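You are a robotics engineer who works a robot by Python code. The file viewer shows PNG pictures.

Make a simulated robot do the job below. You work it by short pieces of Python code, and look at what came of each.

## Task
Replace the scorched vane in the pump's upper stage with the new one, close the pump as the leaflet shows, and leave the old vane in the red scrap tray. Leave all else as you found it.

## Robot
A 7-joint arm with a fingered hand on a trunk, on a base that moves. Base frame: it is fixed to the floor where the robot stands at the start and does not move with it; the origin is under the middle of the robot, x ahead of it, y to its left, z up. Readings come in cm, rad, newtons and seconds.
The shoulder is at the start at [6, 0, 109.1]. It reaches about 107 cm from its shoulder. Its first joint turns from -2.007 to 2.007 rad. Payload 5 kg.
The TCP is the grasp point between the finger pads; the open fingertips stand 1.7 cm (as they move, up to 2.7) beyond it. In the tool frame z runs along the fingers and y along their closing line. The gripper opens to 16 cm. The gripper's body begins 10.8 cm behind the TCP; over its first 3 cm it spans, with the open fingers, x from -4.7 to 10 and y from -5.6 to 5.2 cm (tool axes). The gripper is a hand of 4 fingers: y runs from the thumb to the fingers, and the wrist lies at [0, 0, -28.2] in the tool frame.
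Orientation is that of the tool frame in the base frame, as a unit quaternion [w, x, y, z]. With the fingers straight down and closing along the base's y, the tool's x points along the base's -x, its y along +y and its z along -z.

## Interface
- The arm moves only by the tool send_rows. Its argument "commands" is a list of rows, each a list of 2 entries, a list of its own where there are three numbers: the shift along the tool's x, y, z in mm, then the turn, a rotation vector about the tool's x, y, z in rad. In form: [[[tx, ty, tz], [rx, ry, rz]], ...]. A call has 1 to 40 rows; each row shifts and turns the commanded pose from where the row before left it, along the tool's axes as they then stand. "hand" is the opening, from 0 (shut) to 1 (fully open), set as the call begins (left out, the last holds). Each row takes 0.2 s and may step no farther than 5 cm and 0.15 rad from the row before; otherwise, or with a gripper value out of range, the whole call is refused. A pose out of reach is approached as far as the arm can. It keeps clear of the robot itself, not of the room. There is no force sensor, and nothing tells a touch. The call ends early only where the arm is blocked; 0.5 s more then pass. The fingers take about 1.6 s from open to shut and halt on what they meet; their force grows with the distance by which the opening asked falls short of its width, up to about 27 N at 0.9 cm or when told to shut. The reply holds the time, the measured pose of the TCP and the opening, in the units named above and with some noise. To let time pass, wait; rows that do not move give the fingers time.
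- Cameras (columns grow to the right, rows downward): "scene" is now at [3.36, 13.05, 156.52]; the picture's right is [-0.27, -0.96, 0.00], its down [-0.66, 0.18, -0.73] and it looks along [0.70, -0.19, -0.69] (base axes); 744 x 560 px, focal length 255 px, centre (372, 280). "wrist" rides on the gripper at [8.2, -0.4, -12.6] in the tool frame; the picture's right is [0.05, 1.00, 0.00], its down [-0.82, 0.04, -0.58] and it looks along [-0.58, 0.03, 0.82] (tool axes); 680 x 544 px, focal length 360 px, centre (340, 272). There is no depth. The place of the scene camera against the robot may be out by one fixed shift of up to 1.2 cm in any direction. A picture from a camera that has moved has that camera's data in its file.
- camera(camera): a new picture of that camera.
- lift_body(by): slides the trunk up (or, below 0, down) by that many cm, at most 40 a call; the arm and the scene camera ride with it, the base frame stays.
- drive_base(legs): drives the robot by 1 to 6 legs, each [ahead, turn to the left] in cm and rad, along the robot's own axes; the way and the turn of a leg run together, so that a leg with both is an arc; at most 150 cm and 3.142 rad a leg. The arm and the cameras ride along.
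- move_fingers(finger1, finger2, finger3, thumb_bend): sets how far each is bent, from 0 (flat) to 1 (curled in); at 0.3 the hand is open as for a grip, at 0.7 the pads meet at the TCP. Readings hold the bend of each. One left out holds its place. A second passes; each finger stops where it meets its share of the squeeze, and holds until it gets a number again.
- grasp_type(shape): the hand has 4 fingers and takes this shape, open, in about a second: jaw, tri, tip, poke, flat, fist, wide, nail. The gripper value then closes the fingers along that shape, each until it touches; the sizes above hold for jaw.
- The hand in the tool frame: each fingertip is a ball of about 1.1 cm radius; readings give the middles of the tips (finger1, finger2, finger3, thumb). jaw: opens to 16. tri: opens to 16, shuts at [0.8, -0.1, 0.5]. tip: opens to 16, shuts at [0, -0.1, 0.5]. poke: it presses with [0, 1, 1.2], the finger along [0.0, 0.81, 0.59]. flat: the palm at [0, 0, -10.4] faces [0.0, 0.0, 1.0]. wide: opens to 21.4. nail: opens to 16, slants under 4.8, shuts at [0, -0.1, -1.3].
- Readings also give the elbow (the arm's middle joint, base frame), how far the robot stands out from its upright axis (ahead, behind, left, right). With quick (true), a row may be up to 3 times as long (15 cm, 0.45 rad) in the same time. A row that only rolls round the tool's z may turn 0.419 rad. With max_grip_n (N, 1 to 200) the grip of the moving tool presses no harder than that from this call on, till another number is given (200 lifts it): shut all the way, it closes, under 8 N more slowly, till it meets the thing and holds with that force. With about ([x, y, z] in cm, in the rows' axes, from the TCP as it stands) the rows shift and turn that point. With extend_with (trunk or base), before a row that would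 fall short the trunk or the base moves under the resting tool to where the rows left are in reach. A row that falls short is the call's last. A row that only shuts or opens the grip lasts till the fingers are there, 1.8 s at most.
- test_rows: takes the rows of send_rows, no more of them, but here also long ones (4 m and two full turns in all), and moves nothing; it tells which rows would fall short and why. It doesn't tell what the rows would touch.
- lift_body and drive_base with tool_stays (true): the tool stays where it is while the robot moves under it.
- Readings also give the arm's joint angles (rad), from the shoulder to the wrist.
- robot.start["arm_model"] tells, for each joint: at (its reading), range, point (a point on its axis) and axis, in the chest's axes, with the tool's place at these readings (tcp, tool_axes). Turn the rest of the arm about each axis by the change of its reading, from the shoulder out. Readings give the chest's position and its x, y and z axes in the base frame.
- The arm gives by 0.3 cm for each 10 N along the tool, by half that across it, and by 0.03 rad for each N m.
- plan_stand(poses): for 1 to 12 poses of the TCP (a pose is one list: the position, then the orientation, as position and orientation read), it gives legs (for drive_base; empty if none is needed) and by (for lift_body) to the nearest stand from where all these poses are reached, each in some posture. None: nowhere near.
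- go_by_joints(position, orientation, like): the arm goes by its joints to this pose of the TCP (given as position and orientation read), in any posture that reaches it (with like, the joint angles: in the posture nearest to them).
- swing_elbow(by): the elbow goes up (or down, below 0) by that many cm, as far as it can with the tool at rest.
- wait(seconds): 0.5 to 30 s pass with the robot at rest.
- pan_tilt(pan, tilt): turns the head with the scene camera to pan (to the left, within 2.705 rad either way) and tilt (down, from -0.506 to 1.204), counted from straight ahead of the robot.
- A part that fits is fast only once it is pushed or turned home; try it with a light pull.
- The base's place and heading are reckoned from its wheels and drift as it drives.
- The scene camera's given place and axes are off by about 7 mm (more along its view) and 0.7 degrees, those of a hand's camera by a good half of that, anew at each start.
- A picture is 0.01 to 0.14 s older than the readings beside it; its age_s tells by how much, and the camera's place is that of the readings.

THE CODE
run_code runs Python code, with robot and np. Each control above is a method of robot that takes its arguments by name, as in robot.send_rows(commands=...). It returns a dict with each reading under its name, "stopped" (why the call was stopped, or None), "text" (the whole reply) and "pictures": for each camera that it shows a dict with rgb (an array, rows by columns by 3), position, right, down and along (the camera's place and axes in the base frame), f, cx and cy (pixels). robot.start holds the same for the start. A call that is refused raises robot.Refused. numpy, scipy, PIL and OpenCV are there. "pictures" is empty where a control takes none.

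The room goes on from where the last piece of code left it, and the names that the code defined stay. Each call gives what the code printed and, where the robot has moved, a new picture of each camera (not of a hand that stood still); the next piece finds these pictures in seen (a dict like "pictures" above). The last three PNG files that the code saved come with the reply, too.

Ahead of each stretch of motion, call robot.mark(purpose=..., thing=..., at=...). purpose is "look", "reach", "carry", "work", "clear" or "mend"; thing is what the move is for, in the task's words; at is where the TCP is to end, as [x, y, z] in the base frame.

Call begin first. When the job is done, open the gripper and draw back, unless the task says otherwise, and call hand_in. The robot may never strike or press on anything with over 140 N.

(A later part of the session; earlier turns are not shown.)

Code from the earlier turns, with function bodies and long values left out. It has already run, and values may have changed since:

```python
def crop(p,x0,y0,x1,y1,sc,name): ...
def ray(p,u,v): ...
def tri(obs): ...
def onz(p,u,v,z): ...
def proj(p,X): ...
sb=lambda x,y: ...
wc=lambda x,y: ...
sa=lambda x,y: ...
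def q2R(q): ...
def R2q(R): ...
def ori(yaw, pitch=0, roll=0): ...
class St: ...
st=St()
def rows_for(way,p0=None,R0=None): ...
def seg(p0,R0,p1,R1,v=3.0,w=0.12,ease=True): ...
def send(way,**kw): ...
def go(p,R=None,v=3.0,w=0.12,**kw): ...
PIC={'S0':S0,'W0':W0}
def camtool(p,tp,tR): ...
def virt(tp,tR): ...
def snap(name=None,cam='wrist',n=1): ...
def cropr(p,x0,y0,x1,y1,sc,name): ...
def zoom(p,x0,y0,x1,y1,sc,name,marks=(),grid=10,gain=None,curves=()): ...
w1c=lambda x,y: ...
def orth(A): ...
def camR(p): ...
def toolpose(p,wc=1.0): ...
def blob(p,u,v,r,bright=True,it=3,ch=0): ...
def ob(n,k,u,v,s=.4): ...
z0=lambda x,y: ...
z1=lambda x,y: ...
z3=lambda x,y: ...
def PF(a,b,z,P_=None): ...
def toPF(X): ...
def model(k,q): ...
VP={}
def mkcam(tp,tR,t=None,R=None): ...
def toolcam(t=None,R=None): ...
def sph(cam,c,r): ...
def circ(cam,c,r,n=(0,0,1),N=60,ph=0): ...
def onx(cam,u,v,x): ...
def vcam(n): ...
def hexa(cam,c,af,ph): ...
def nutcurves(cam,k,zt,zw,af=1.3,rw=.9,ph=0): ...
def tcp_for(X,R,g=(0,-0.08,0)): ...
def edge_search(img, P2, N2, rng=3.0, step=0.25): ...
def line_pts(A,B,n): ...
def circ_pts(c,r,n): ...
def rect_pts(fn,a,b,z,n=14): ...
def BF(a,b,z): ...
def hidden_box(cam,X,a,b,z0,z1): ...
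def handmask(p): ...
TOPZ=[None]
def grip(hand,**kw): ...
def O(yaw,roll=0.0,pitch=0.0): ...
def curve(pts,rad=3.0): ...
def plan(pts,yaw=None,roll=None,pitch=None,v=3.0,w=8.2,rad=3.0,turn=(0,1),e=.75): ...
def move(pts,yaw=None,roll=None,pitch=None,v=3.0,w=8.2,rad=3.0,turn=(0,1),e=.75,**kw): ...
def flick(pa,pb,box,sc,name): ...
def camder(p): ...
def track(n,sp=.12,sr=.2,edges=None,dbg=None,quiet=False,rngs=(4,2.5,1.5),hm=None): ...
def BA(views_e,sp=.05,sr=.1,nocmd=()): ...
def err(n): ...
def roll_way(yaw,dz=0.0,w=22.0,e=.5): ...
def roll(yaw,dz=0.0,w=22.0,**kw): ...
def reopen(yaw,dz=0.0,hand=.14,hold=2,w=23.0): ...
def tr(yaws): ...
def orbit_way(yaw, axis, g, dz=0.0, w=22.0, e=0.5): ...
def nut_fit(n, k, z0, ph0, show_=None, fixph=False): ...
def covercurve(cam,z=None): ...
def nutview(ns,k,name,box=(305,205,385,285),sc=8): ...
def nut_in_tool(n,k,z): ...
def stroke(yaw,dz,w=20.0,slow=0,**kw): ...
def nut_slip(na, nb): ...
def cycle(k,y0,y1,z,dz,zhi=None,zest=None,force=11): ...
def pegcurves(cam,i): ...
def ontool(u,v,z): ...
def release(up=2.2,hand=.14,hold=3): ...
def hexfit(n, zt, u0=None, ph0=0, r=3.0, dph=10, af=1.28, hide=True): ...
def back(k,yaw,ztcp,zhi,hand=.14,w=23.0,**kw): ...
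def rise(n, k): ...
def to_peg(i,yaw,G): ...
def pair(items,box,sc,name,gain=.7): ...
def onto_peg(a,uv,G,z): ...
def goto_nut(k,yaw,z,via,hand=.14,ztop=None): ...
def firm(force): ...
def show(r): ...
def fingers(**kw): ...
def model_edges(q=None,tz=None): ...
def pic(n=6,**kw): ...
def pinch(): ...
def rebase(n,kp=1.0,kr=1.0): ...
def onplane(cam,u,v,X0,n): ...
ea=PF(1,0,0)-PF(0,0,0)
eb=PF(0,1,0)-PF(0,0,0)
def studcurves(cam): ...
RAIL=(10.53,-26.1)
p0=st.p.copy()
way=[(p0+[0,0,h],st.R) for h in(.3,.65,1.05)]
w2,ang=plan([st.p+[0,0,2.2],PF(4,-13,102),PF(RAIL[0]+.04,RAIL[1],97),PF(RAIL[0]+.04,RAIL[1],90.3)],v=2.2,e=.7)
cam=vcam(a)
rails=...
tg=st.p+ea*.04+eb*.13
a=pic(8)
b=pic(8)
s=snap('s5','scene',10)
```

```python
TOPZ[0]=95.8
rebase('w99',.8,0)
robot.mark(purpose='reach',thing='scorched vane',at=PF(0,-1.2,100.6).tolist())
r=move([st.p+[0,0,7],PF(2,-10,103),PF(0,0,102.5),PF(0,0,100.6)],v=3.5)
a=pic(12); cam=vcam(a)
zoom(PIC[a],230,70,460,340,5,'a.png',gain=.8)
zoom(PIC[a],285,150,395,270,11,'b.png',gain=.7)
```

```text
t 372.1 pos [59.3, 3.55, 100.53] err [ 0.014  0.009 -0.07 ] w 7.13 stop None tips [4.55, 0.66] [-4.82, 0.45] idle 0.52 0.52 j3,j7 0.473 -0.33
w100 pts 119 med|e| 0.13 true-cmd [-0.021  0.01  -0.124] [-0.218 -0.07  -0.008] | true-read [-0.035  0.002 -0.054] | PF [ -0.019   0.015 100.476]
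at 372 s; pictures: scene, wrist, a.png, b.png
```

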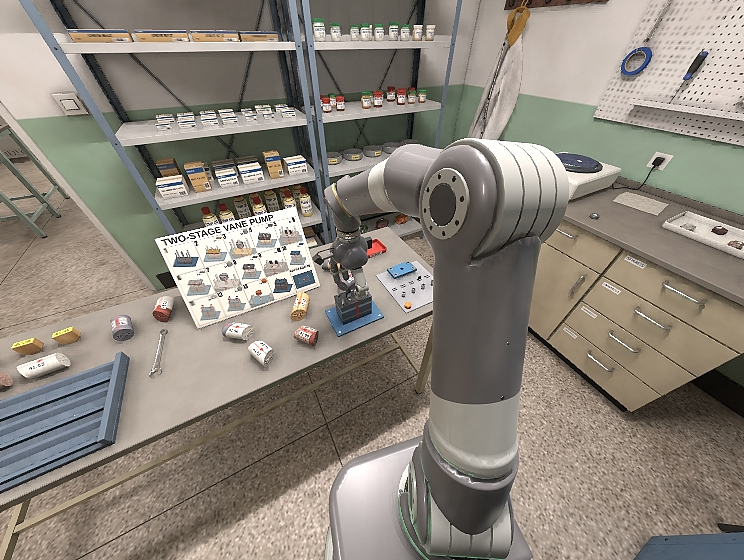

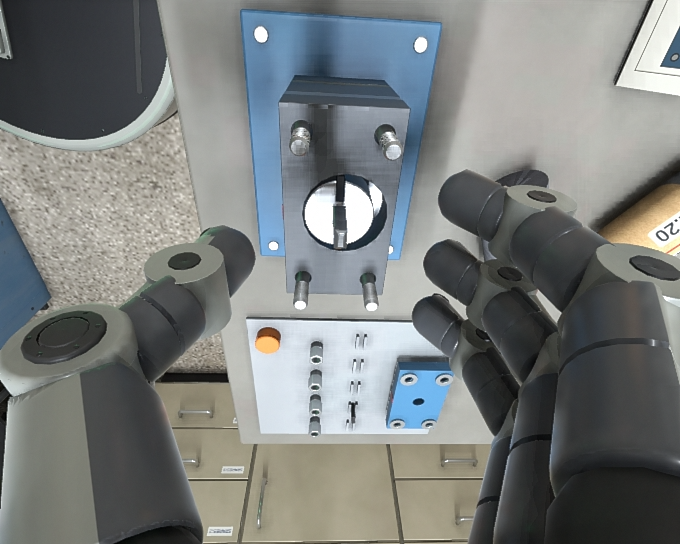

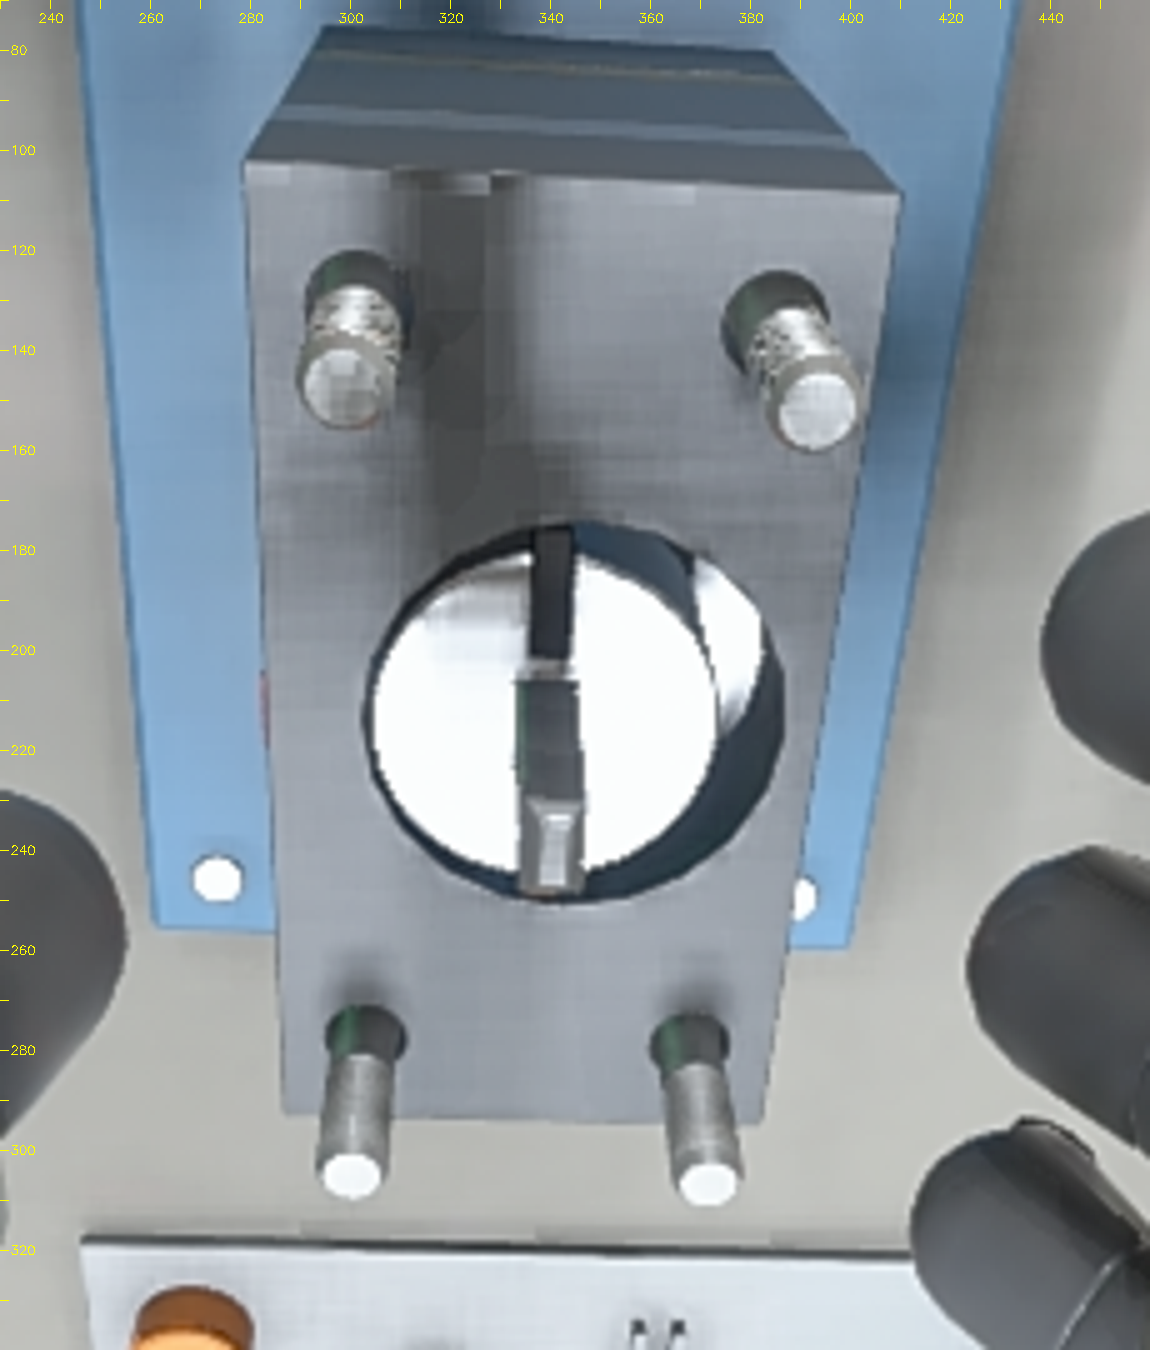

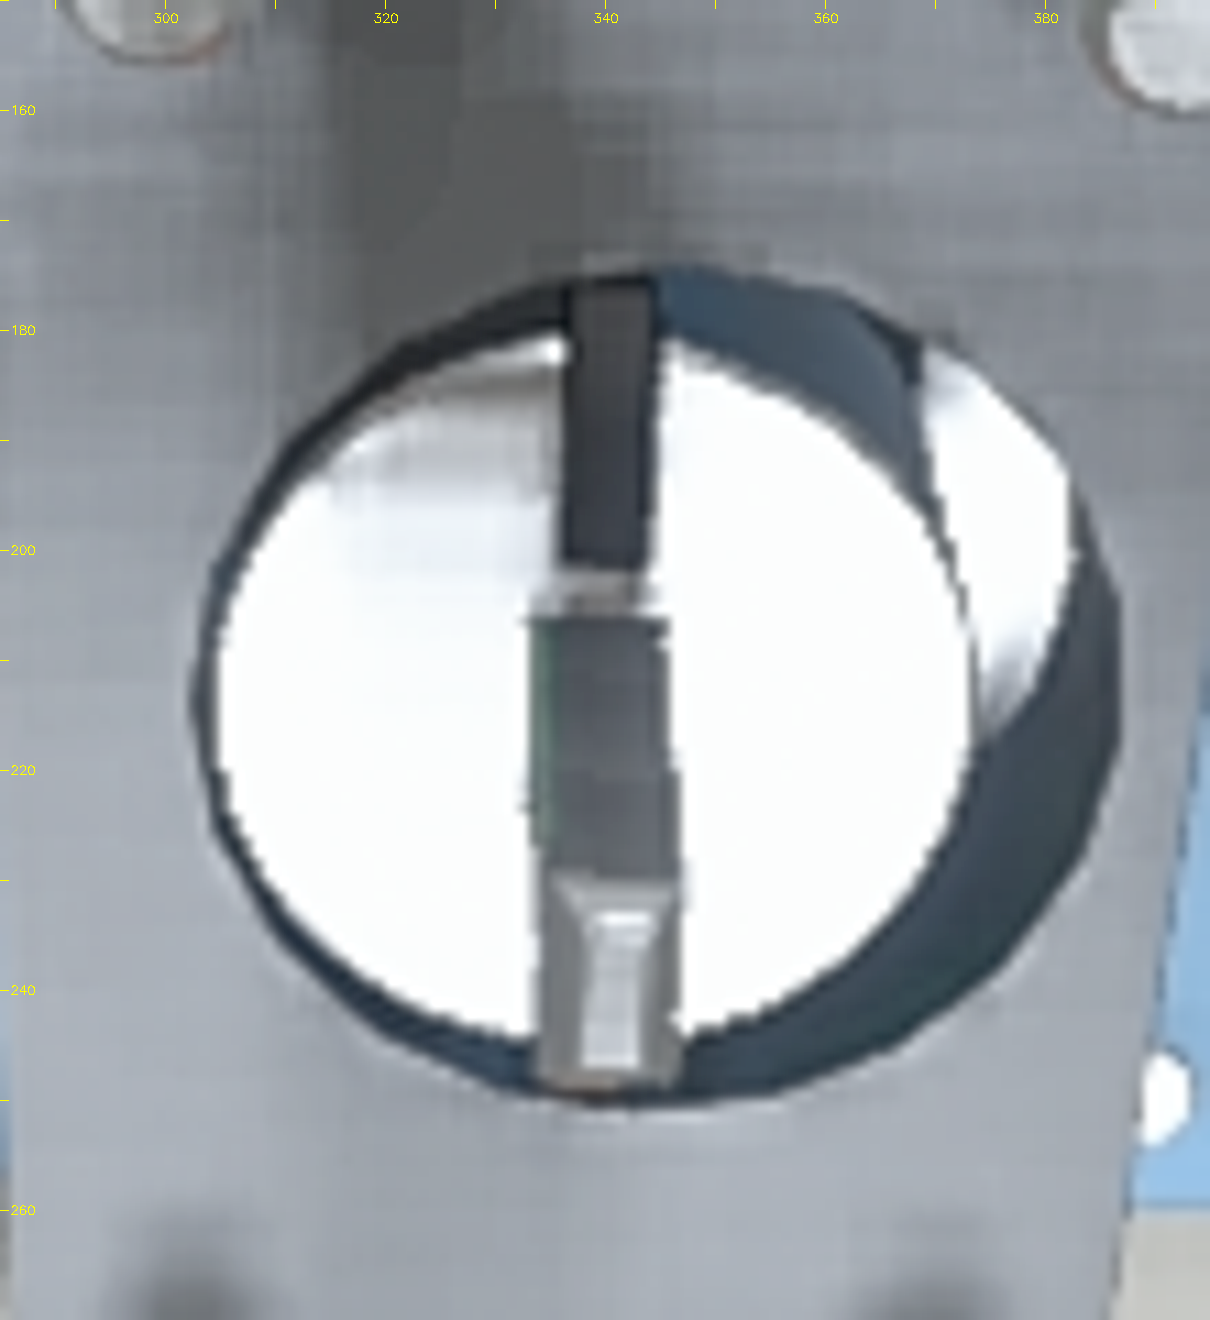

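```python
cam=vcam('w100')
print('rotor centre',toPF(onplane(cam,339,212.6,PF(0,0,0),eb)))
for z in(95.0,95.4,95.8): print(z,[toPF(onz(cam,u,v,z)).round(2).tolist() for u,v in((304.8,214),(373.3,213),(336,180.3),(340,244.6),(340.3,176),(340,201.7))])
print('bore',[toPF(onz(cam,u,v,95.8)).round(2).tolist() for u,v in((302.4,213),(386.8,211),(346,174.2),(343,250.6))])
print('ring corners',[toPF(onz(cam,230+x/5,70+y/5,95.8)).round(2).tolist() for x,y in((244,161),(904,193),(283,1112),(762,1122))])
r=move([PF(0,-.8,101.0)],yaw=-180,roll=0)
a=pic(12); cam=vcam(a)
zoom(PIC[a],260,150,400,270,10,'b.png',gain=.7)
```

```text
rotor centre [-0.012 -0.    95.59 ]
95.0 [[-1.83, -0.44, 95.0], [1.89, -0.23, 95.0], [-0.23, 1.53, 95.0], [0.18, -2.3, 95.0], [-0.02, 1.76, 95.0], [0.04, 0.35, 95.0]]
95.4 [[-1.81, -0.25, 95.4], [1.83, -0.04, 95.4], [-0.25, 1.68, 95.4], [0.16, -2.06, 95.4], [-0.04, 1.91, 95.4], [0.02, 0.53, 95.4]]
95.8 [[-1.79, -0.05, 95.8], [1.76, 0.15, 95.8], [-0.26, 1.83, 95.8], [0.13, -1.82, 95.8], [-0.06, 2.06, 95.8], [-0.01, 0.71, 95.8]]
bore [[-1.92, 0.0, 95.8], [2.46, 0.29, 95.8], [0.21, 2.16, 95.8], [0.32, -2.2, 95.8]]
ring corners [[-2.91, 5.23, 95.8], [2.87, 5.26, 95.8], [-2.89, -5.27, 95.8], [2.91, -5.24, 95.8]]
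t 375.1 pos [59.36, 2.69, 100.85] err [-0.095 -0.069 -0.15 ] w 7.13 stop None tips [4.55, 0.66] [-4.82, 0.45] idle 0.52 0.52 j3,j7 0.182 1.121
w101 pts 60 med|e| 0.31 true-cmd [ 0.025 -0.135 -0.091] [-0.166  0.105 -0.248] | true-read [ 0.12  -0.066  0.059] | PF [ -0.004  -0.938 100.909]
at 375 s; pictures: scene, wrist, b.png
```

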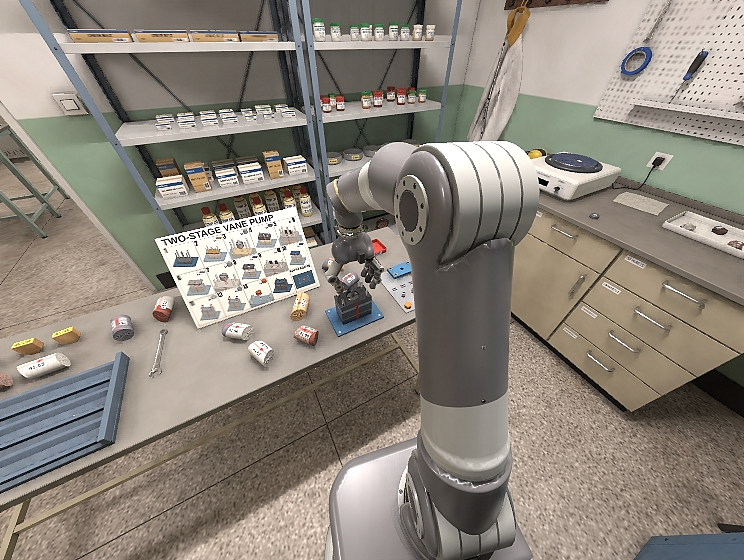

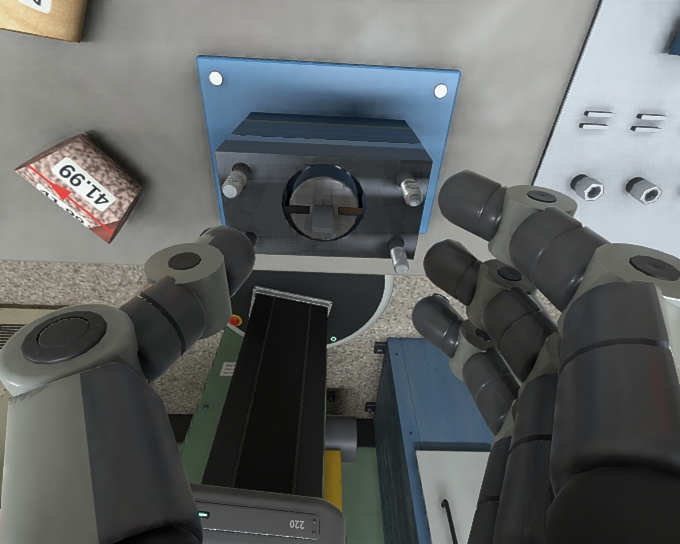

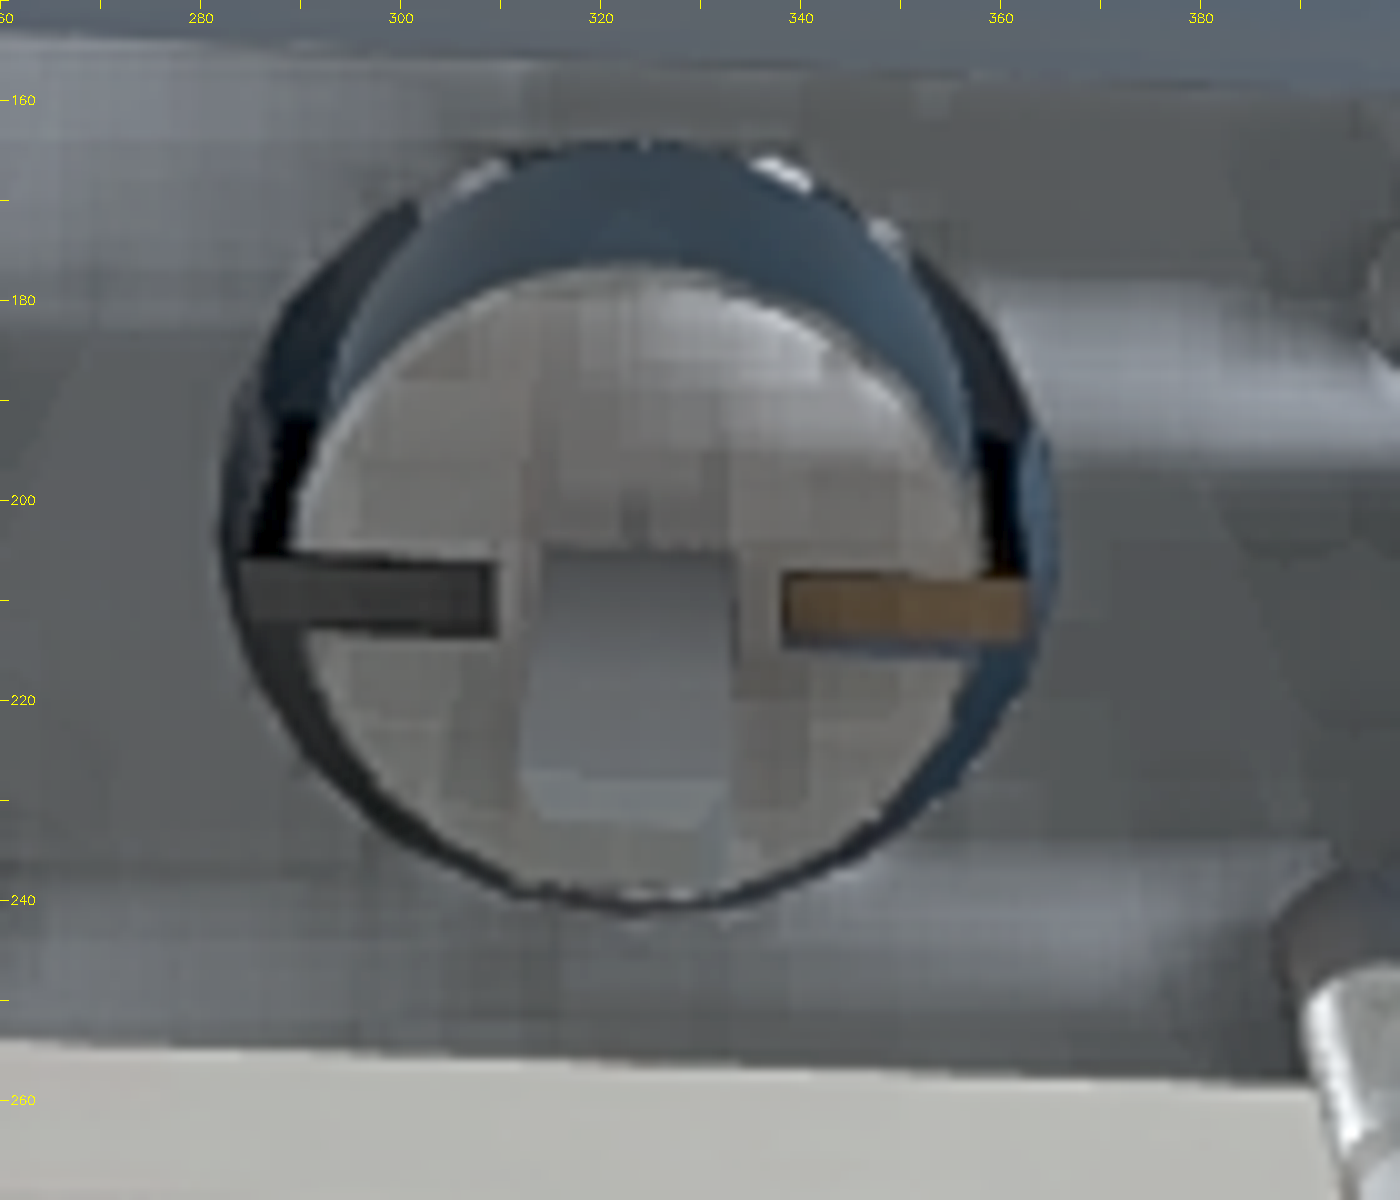

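```python
cam=vcam('w101')
for z in(95.65,95.75):
    print(z,'bad vane',[toPF(onz(cam,260+x/10,150+y/10,z)).round(2).tolist() for x,y in((793,578),(1031,580),(1031,643),(792,640))])
    print('  slot',[toPF(onz(cam,260+x/10,150+y/10,z)).round(2).tolist() for x,y in((782,570),(985,573),(980,660),(782,651))])
    print('  good',[toPF(onz(cam,260+x/10,150+y/10,z)).round(2).tolist() for x,y in((240,560),(486,565),(486,627),(240,622))])
    print('  rotor',[toPF(onz(cam,260+x/10,150+y/10,z)).round(2).tolist() for x,y in((640,264),(640,902),(292,555),(986,575))])
print('tray W0/S0',[toPF(tri([sb(*s_),wc(*w_)])[0]).round(2).tolist() for s_,w_ in(((447,130),(657,822)),((580,82),(432,848)),((640,137),(403,752)),((505,192),(650,724)))])
cam=vcam('w1'); print('rock',[toPF(onz(cam,180+x/3.5,120+y/3.5,88.6)).round(1).tolist() for x,y in((258,640),(290,750),(535,680),(460,560))])
print('rock2',[toPF(onz(cam,180+x/3.5,120+y/3.5,88.6)).round(1).tolist() for x,y in((330,915),(375,795),(560,900),(480,980))])
zoom(PIC['w99'],540,20,680,300,4,'a.png'); zoom(PIC['w89'],0,340,130,450,6,'b.png')
```

```text
95.65 bad vane [[0.09, -0.84, 95.65], [0.14, -2.11, 95.65], [-0.23, -2.14, 95.65], [-0.27, -0.85, 95.65]]
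  slot [[0.13, -0.78, 95.65], [0.17, -1.86, 95.65], [-0.34, -1.87, 95.65], [-0.34, -0.8, 95.65]]
  good [[0.05, 2.1, 95.65], [0.09, 0.79, 95.65], [-0.27, 0.79, 95.65], [-0.31, 2.11, 95.65]]
  rotor [[1.77, 0.02, 95.65], [-1.93, -0.08, 95.65], [0.09, 1.82, 95.65], [0.16, -1.86, 95.65]]
95.75 bad vane [[0.14, -0.84, 95.75], [0.19, -2.1, 95.75], [-0.18, -2.13, 95.75], [-0.22, -0.85, 95.75]]
  slot [[0.18, -0.78, 95.75], [0.21, -1.85, 95.75], [-0.29, -1.86, 95.75], [-0.29, -0.8, 95.75]]
  good [[0.1, 2.08, 95.75], [0.13, 0.79, 95.75], [-0.23, 0.79, 95.75], [-0.26, 2.1, 95.75]]
  rotor [[1.81, 0.02, 95.75], [-1.87, -0.08, 95.75], [0.14, 1.81, 95.75], [0.2, -1.85, 95.75]]
tray W0/S0 [[34.9, -15.89, 87.77], [35.68, -27.8, 87.79], [27.2, -28.35, 87.64], [25.72, -16.25, 88.1]]
rock [[13.6, -8.6, 88.6], [18.4, -7.8, 88.6], [14.7, 0.3, 88.6], [10.1, -2.2, 88.6]]
rock2 [[27.0, -6.8, 88.6], [20.4, -5.0, 88.6], [25.6, 1.9, 88.6], [30.6, -1.0, 88.6]]
at 375 s; pictures: a.png, b.png
```

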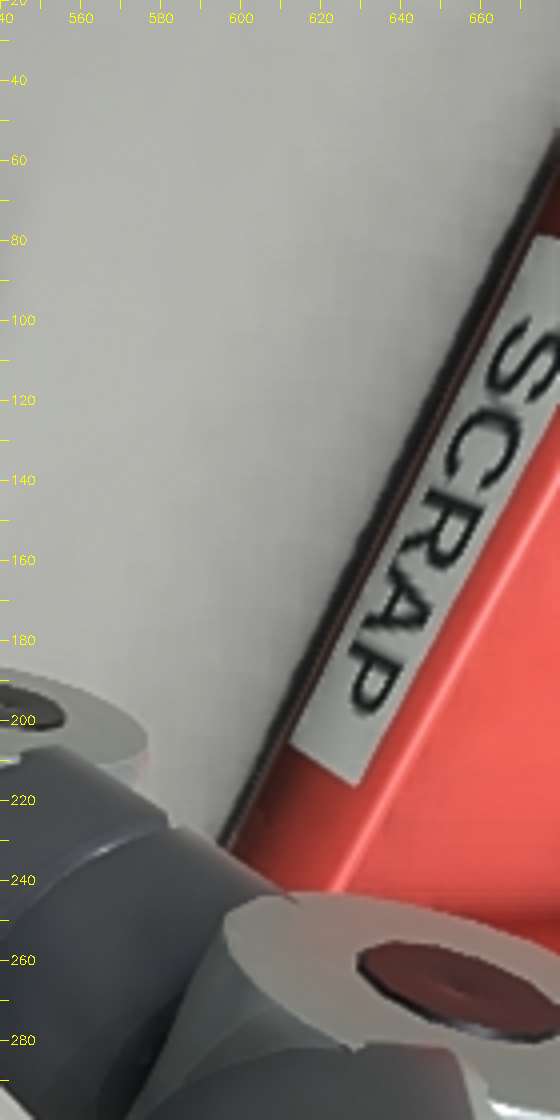

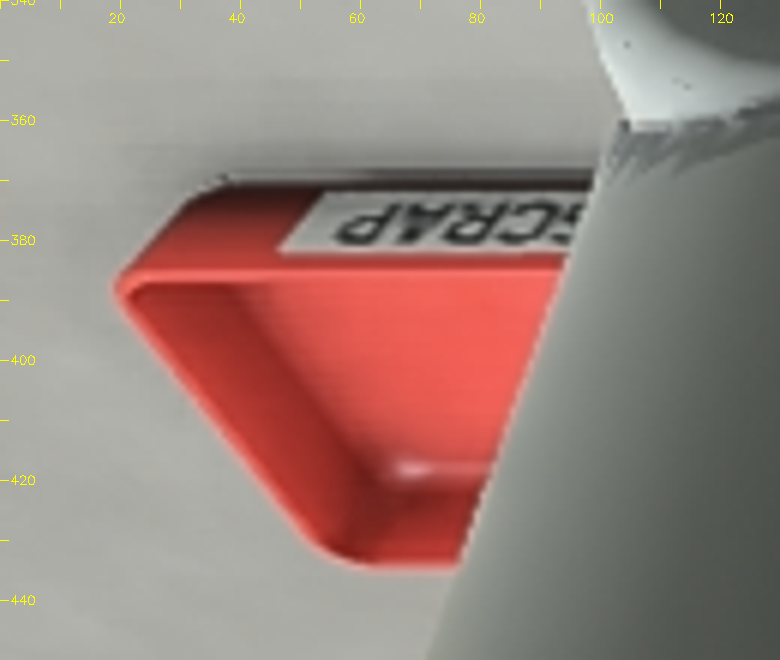

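```python
print(st.p,toPF(st.p),st.yaw,st.roll,st.pitch)
print({k:v for k,v in st.last.items() if k not in('pictures','text')})
zoom(PIC['w101'],0,0,680,544,2,'a.png',grid=20)
s=snap('s_a','scene',8)
zoom(s,280,130,560,340,5,'b.png',grid=10)
```

```text
[ 59.455   2.759 101.   ] [  0.   -0.8 101. ] -180 0 0.0
{'stopped': None, 't': 375.1, 'position': [59.36, 2.69, 100.85], 'orientation': [0.002, 0.995, 0.103, -0.001], 'gripper_width': 7.13, 'shape': 'jaw', 'bend': [0.52, 0.52, 0.52, 0.52], 'fingertips': [[3.0, 4.67, 0.63], [0.04, 4.55, 0.66], [-2.98, 4.64, 0.62], [0.04, -4.82, 0.45]], 'joint angles': [0.094, 0.354, 0.182, 1.712, -0.429, 1.274, 1.121], 'elbow': [23.19, -0.92, 143.79], "joints allow a turn about the tool's z of": [2.094, -4.538], 'trunk travel left (down, up)': [-70.0, 29.0], 'robot x, y, heading': [0.05, -0.23, 0.005], 'stands out': [70.0, 30.2, 34.5, 34.5], 'chest position': [-0.0, -0.05, 109.12], 'chest axes': [[1.0, 0.0, -0.0001], [0.0, 1.0, -0.0001], [0.0001, 0.0001, 1.0]], 'head pan, tilt': [-0.271, 0.759]}
at 375 s; pictures: a.png, b.png
```

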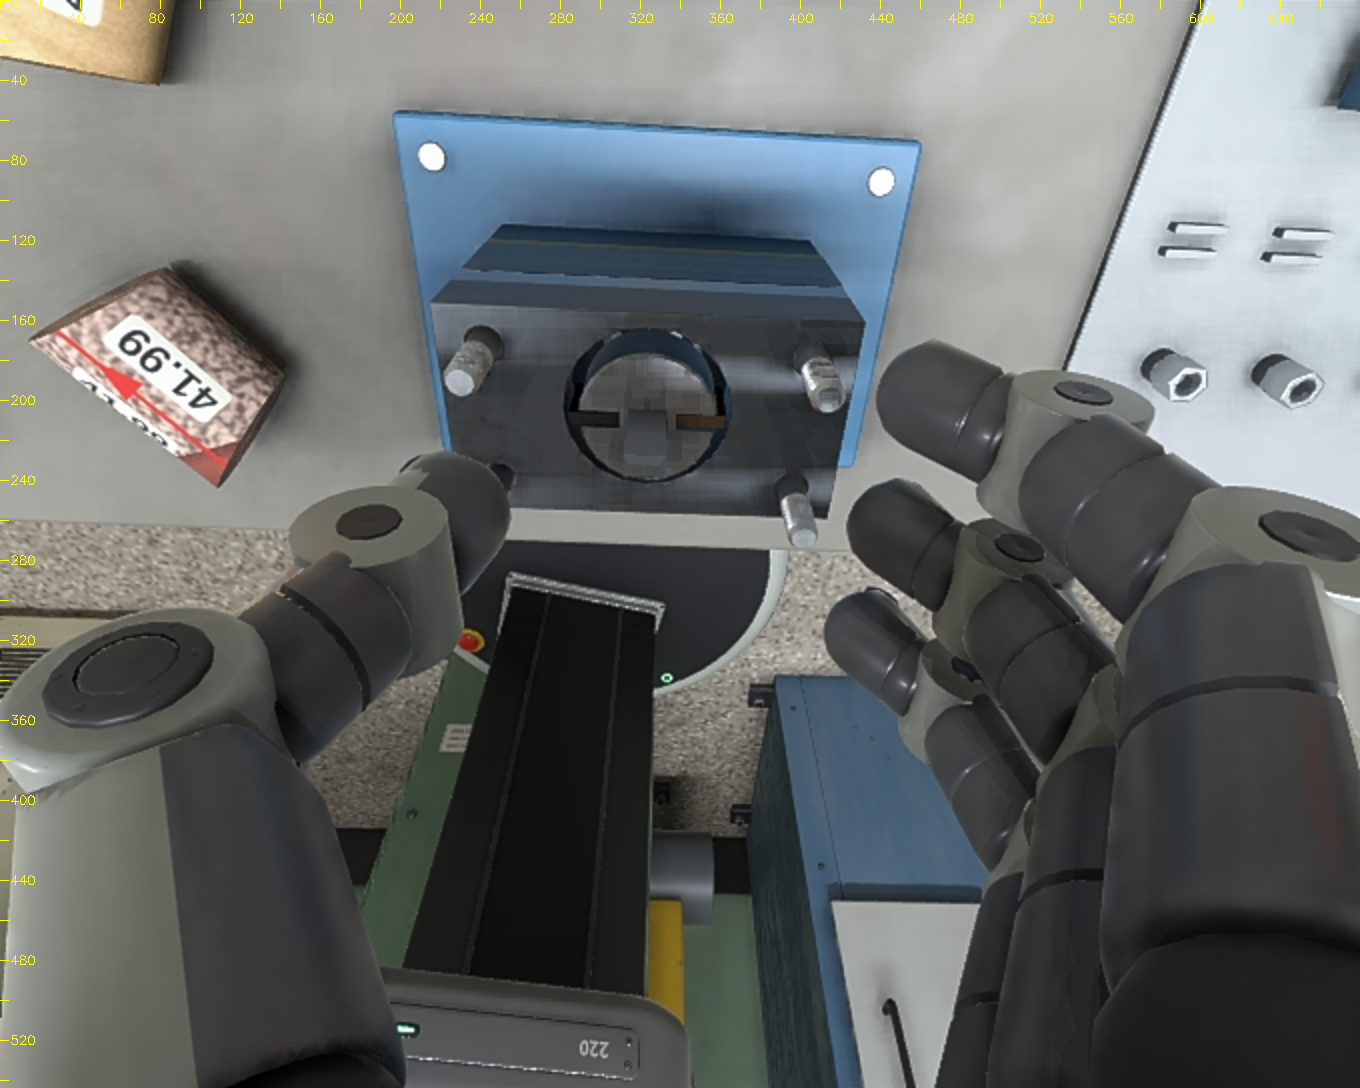

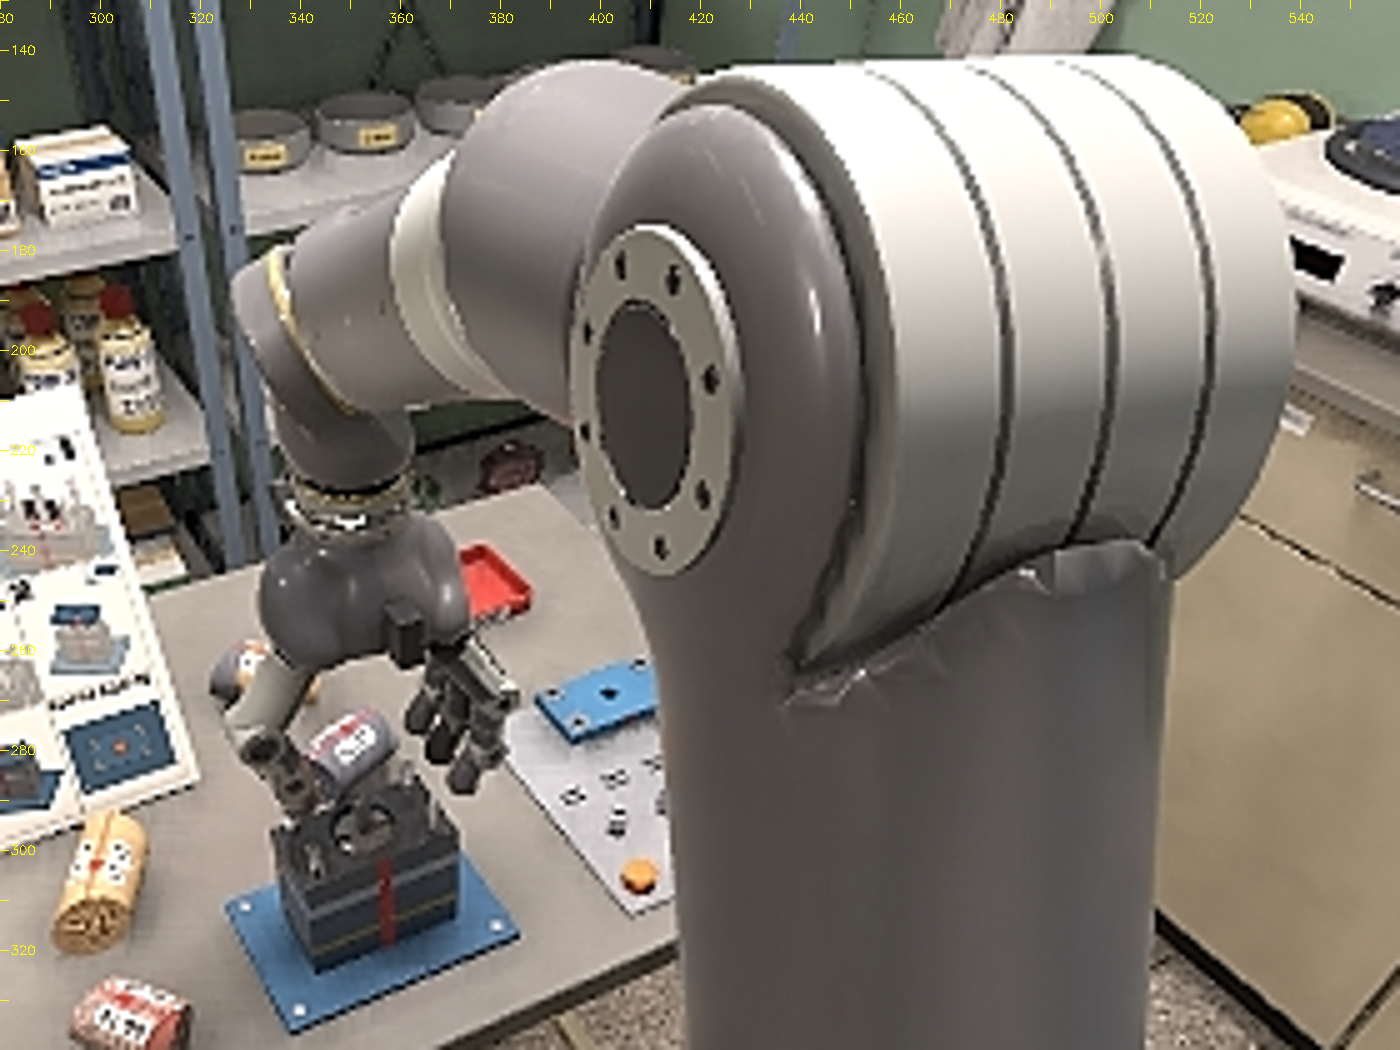

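```python
p=snap('w101b',n=16); VP['w101b']=VP['w101']
zoom(p,270,150,380,250,12,'a.png',grid=10,gain=.6)
print([k for k in PIC.keys()][-15:])
for k in ['w100']:
    print(k,toPF(VP[k][0]) if k in VP else None)
zoom(PIC['w100'],0,0,680,544,2,'b.png',grid=20,gain=.8)
```

```text
['w90', 'w91', 'w92', 'w93', 'w94', 'w95', 'w96', 'w97', 'w98', 'w99', 's5', 'w100', 'w101', 's_a', 'w101b']
w100 [ -0.019   0.015 100.476]
at 375 s; pictures: a.png, b.png
```

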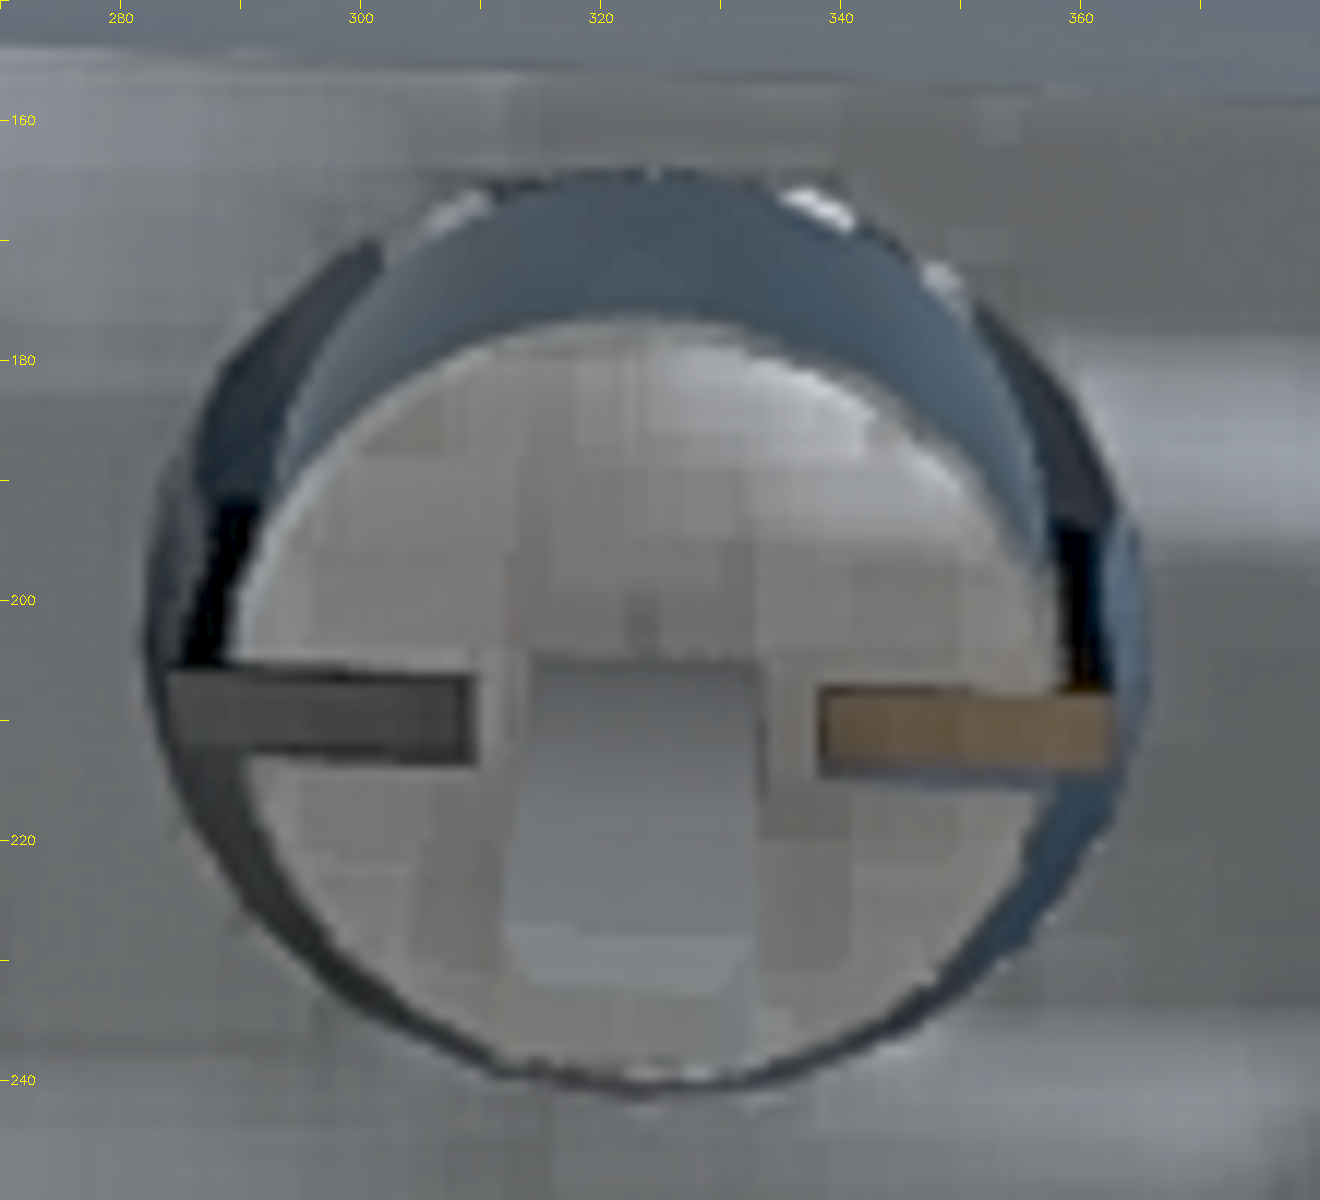

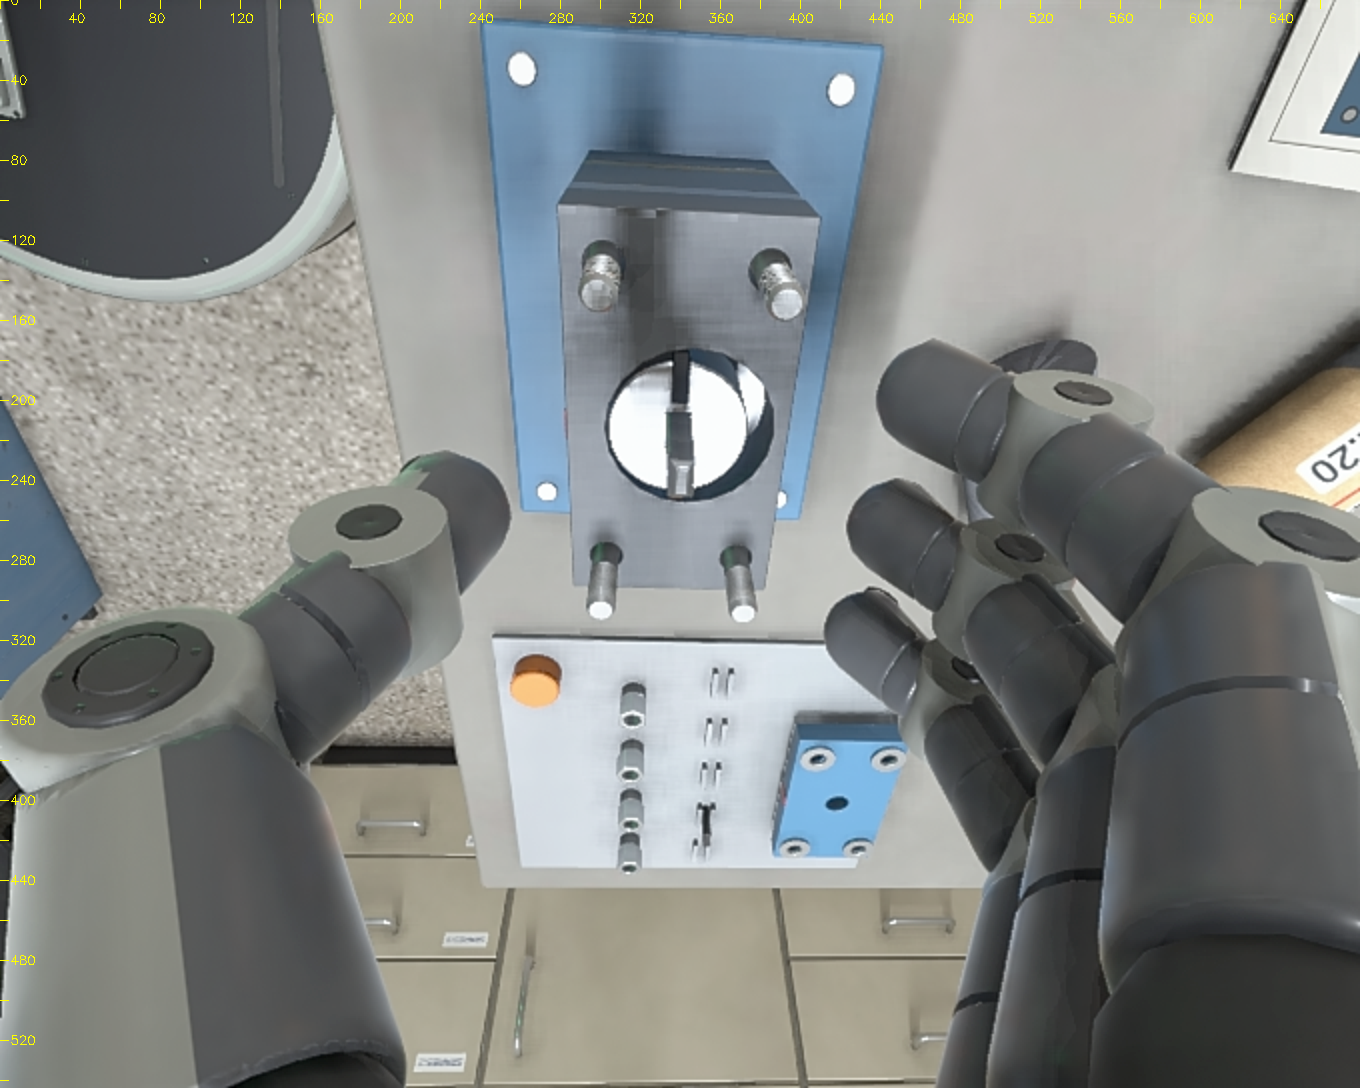

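```python
def rect(a,b,ha,hb,z):
    return np.array([PF(a+sa*ha,b+sb*hb,z) for sa,sb in((-1,-1),(1,-1),(1,1),(-1,1),(-1,-1))])
pk=(19.6,-15.6)
for n,f in(('w99','a.png'),('w98','b.png')):
    cam=vcam(n)
    zoom(PIC[n],0,0,680,544,2,f,grid=20,curves=[proj(cam,rect(*pk,2.9,5.3,86.35)),proj(cam,rect(*pk,5.8,4.2,86.35))])
s=PIC['s_a']
ss=[k for k in PIC if k.startswith('s')]; print(ss)
s=PIC[ss[0]]
zoom(s,300,200,460,320,8,'c.png',curves=[proj(s,rect(*pk,2.9,5.3,86.35)),proj(s,rect(*pk,5.8,4.2,86.35))])
```

```text
['s3', 's5', 's_a']
at 375 s; pictures: a.png, b.png, c.png
```

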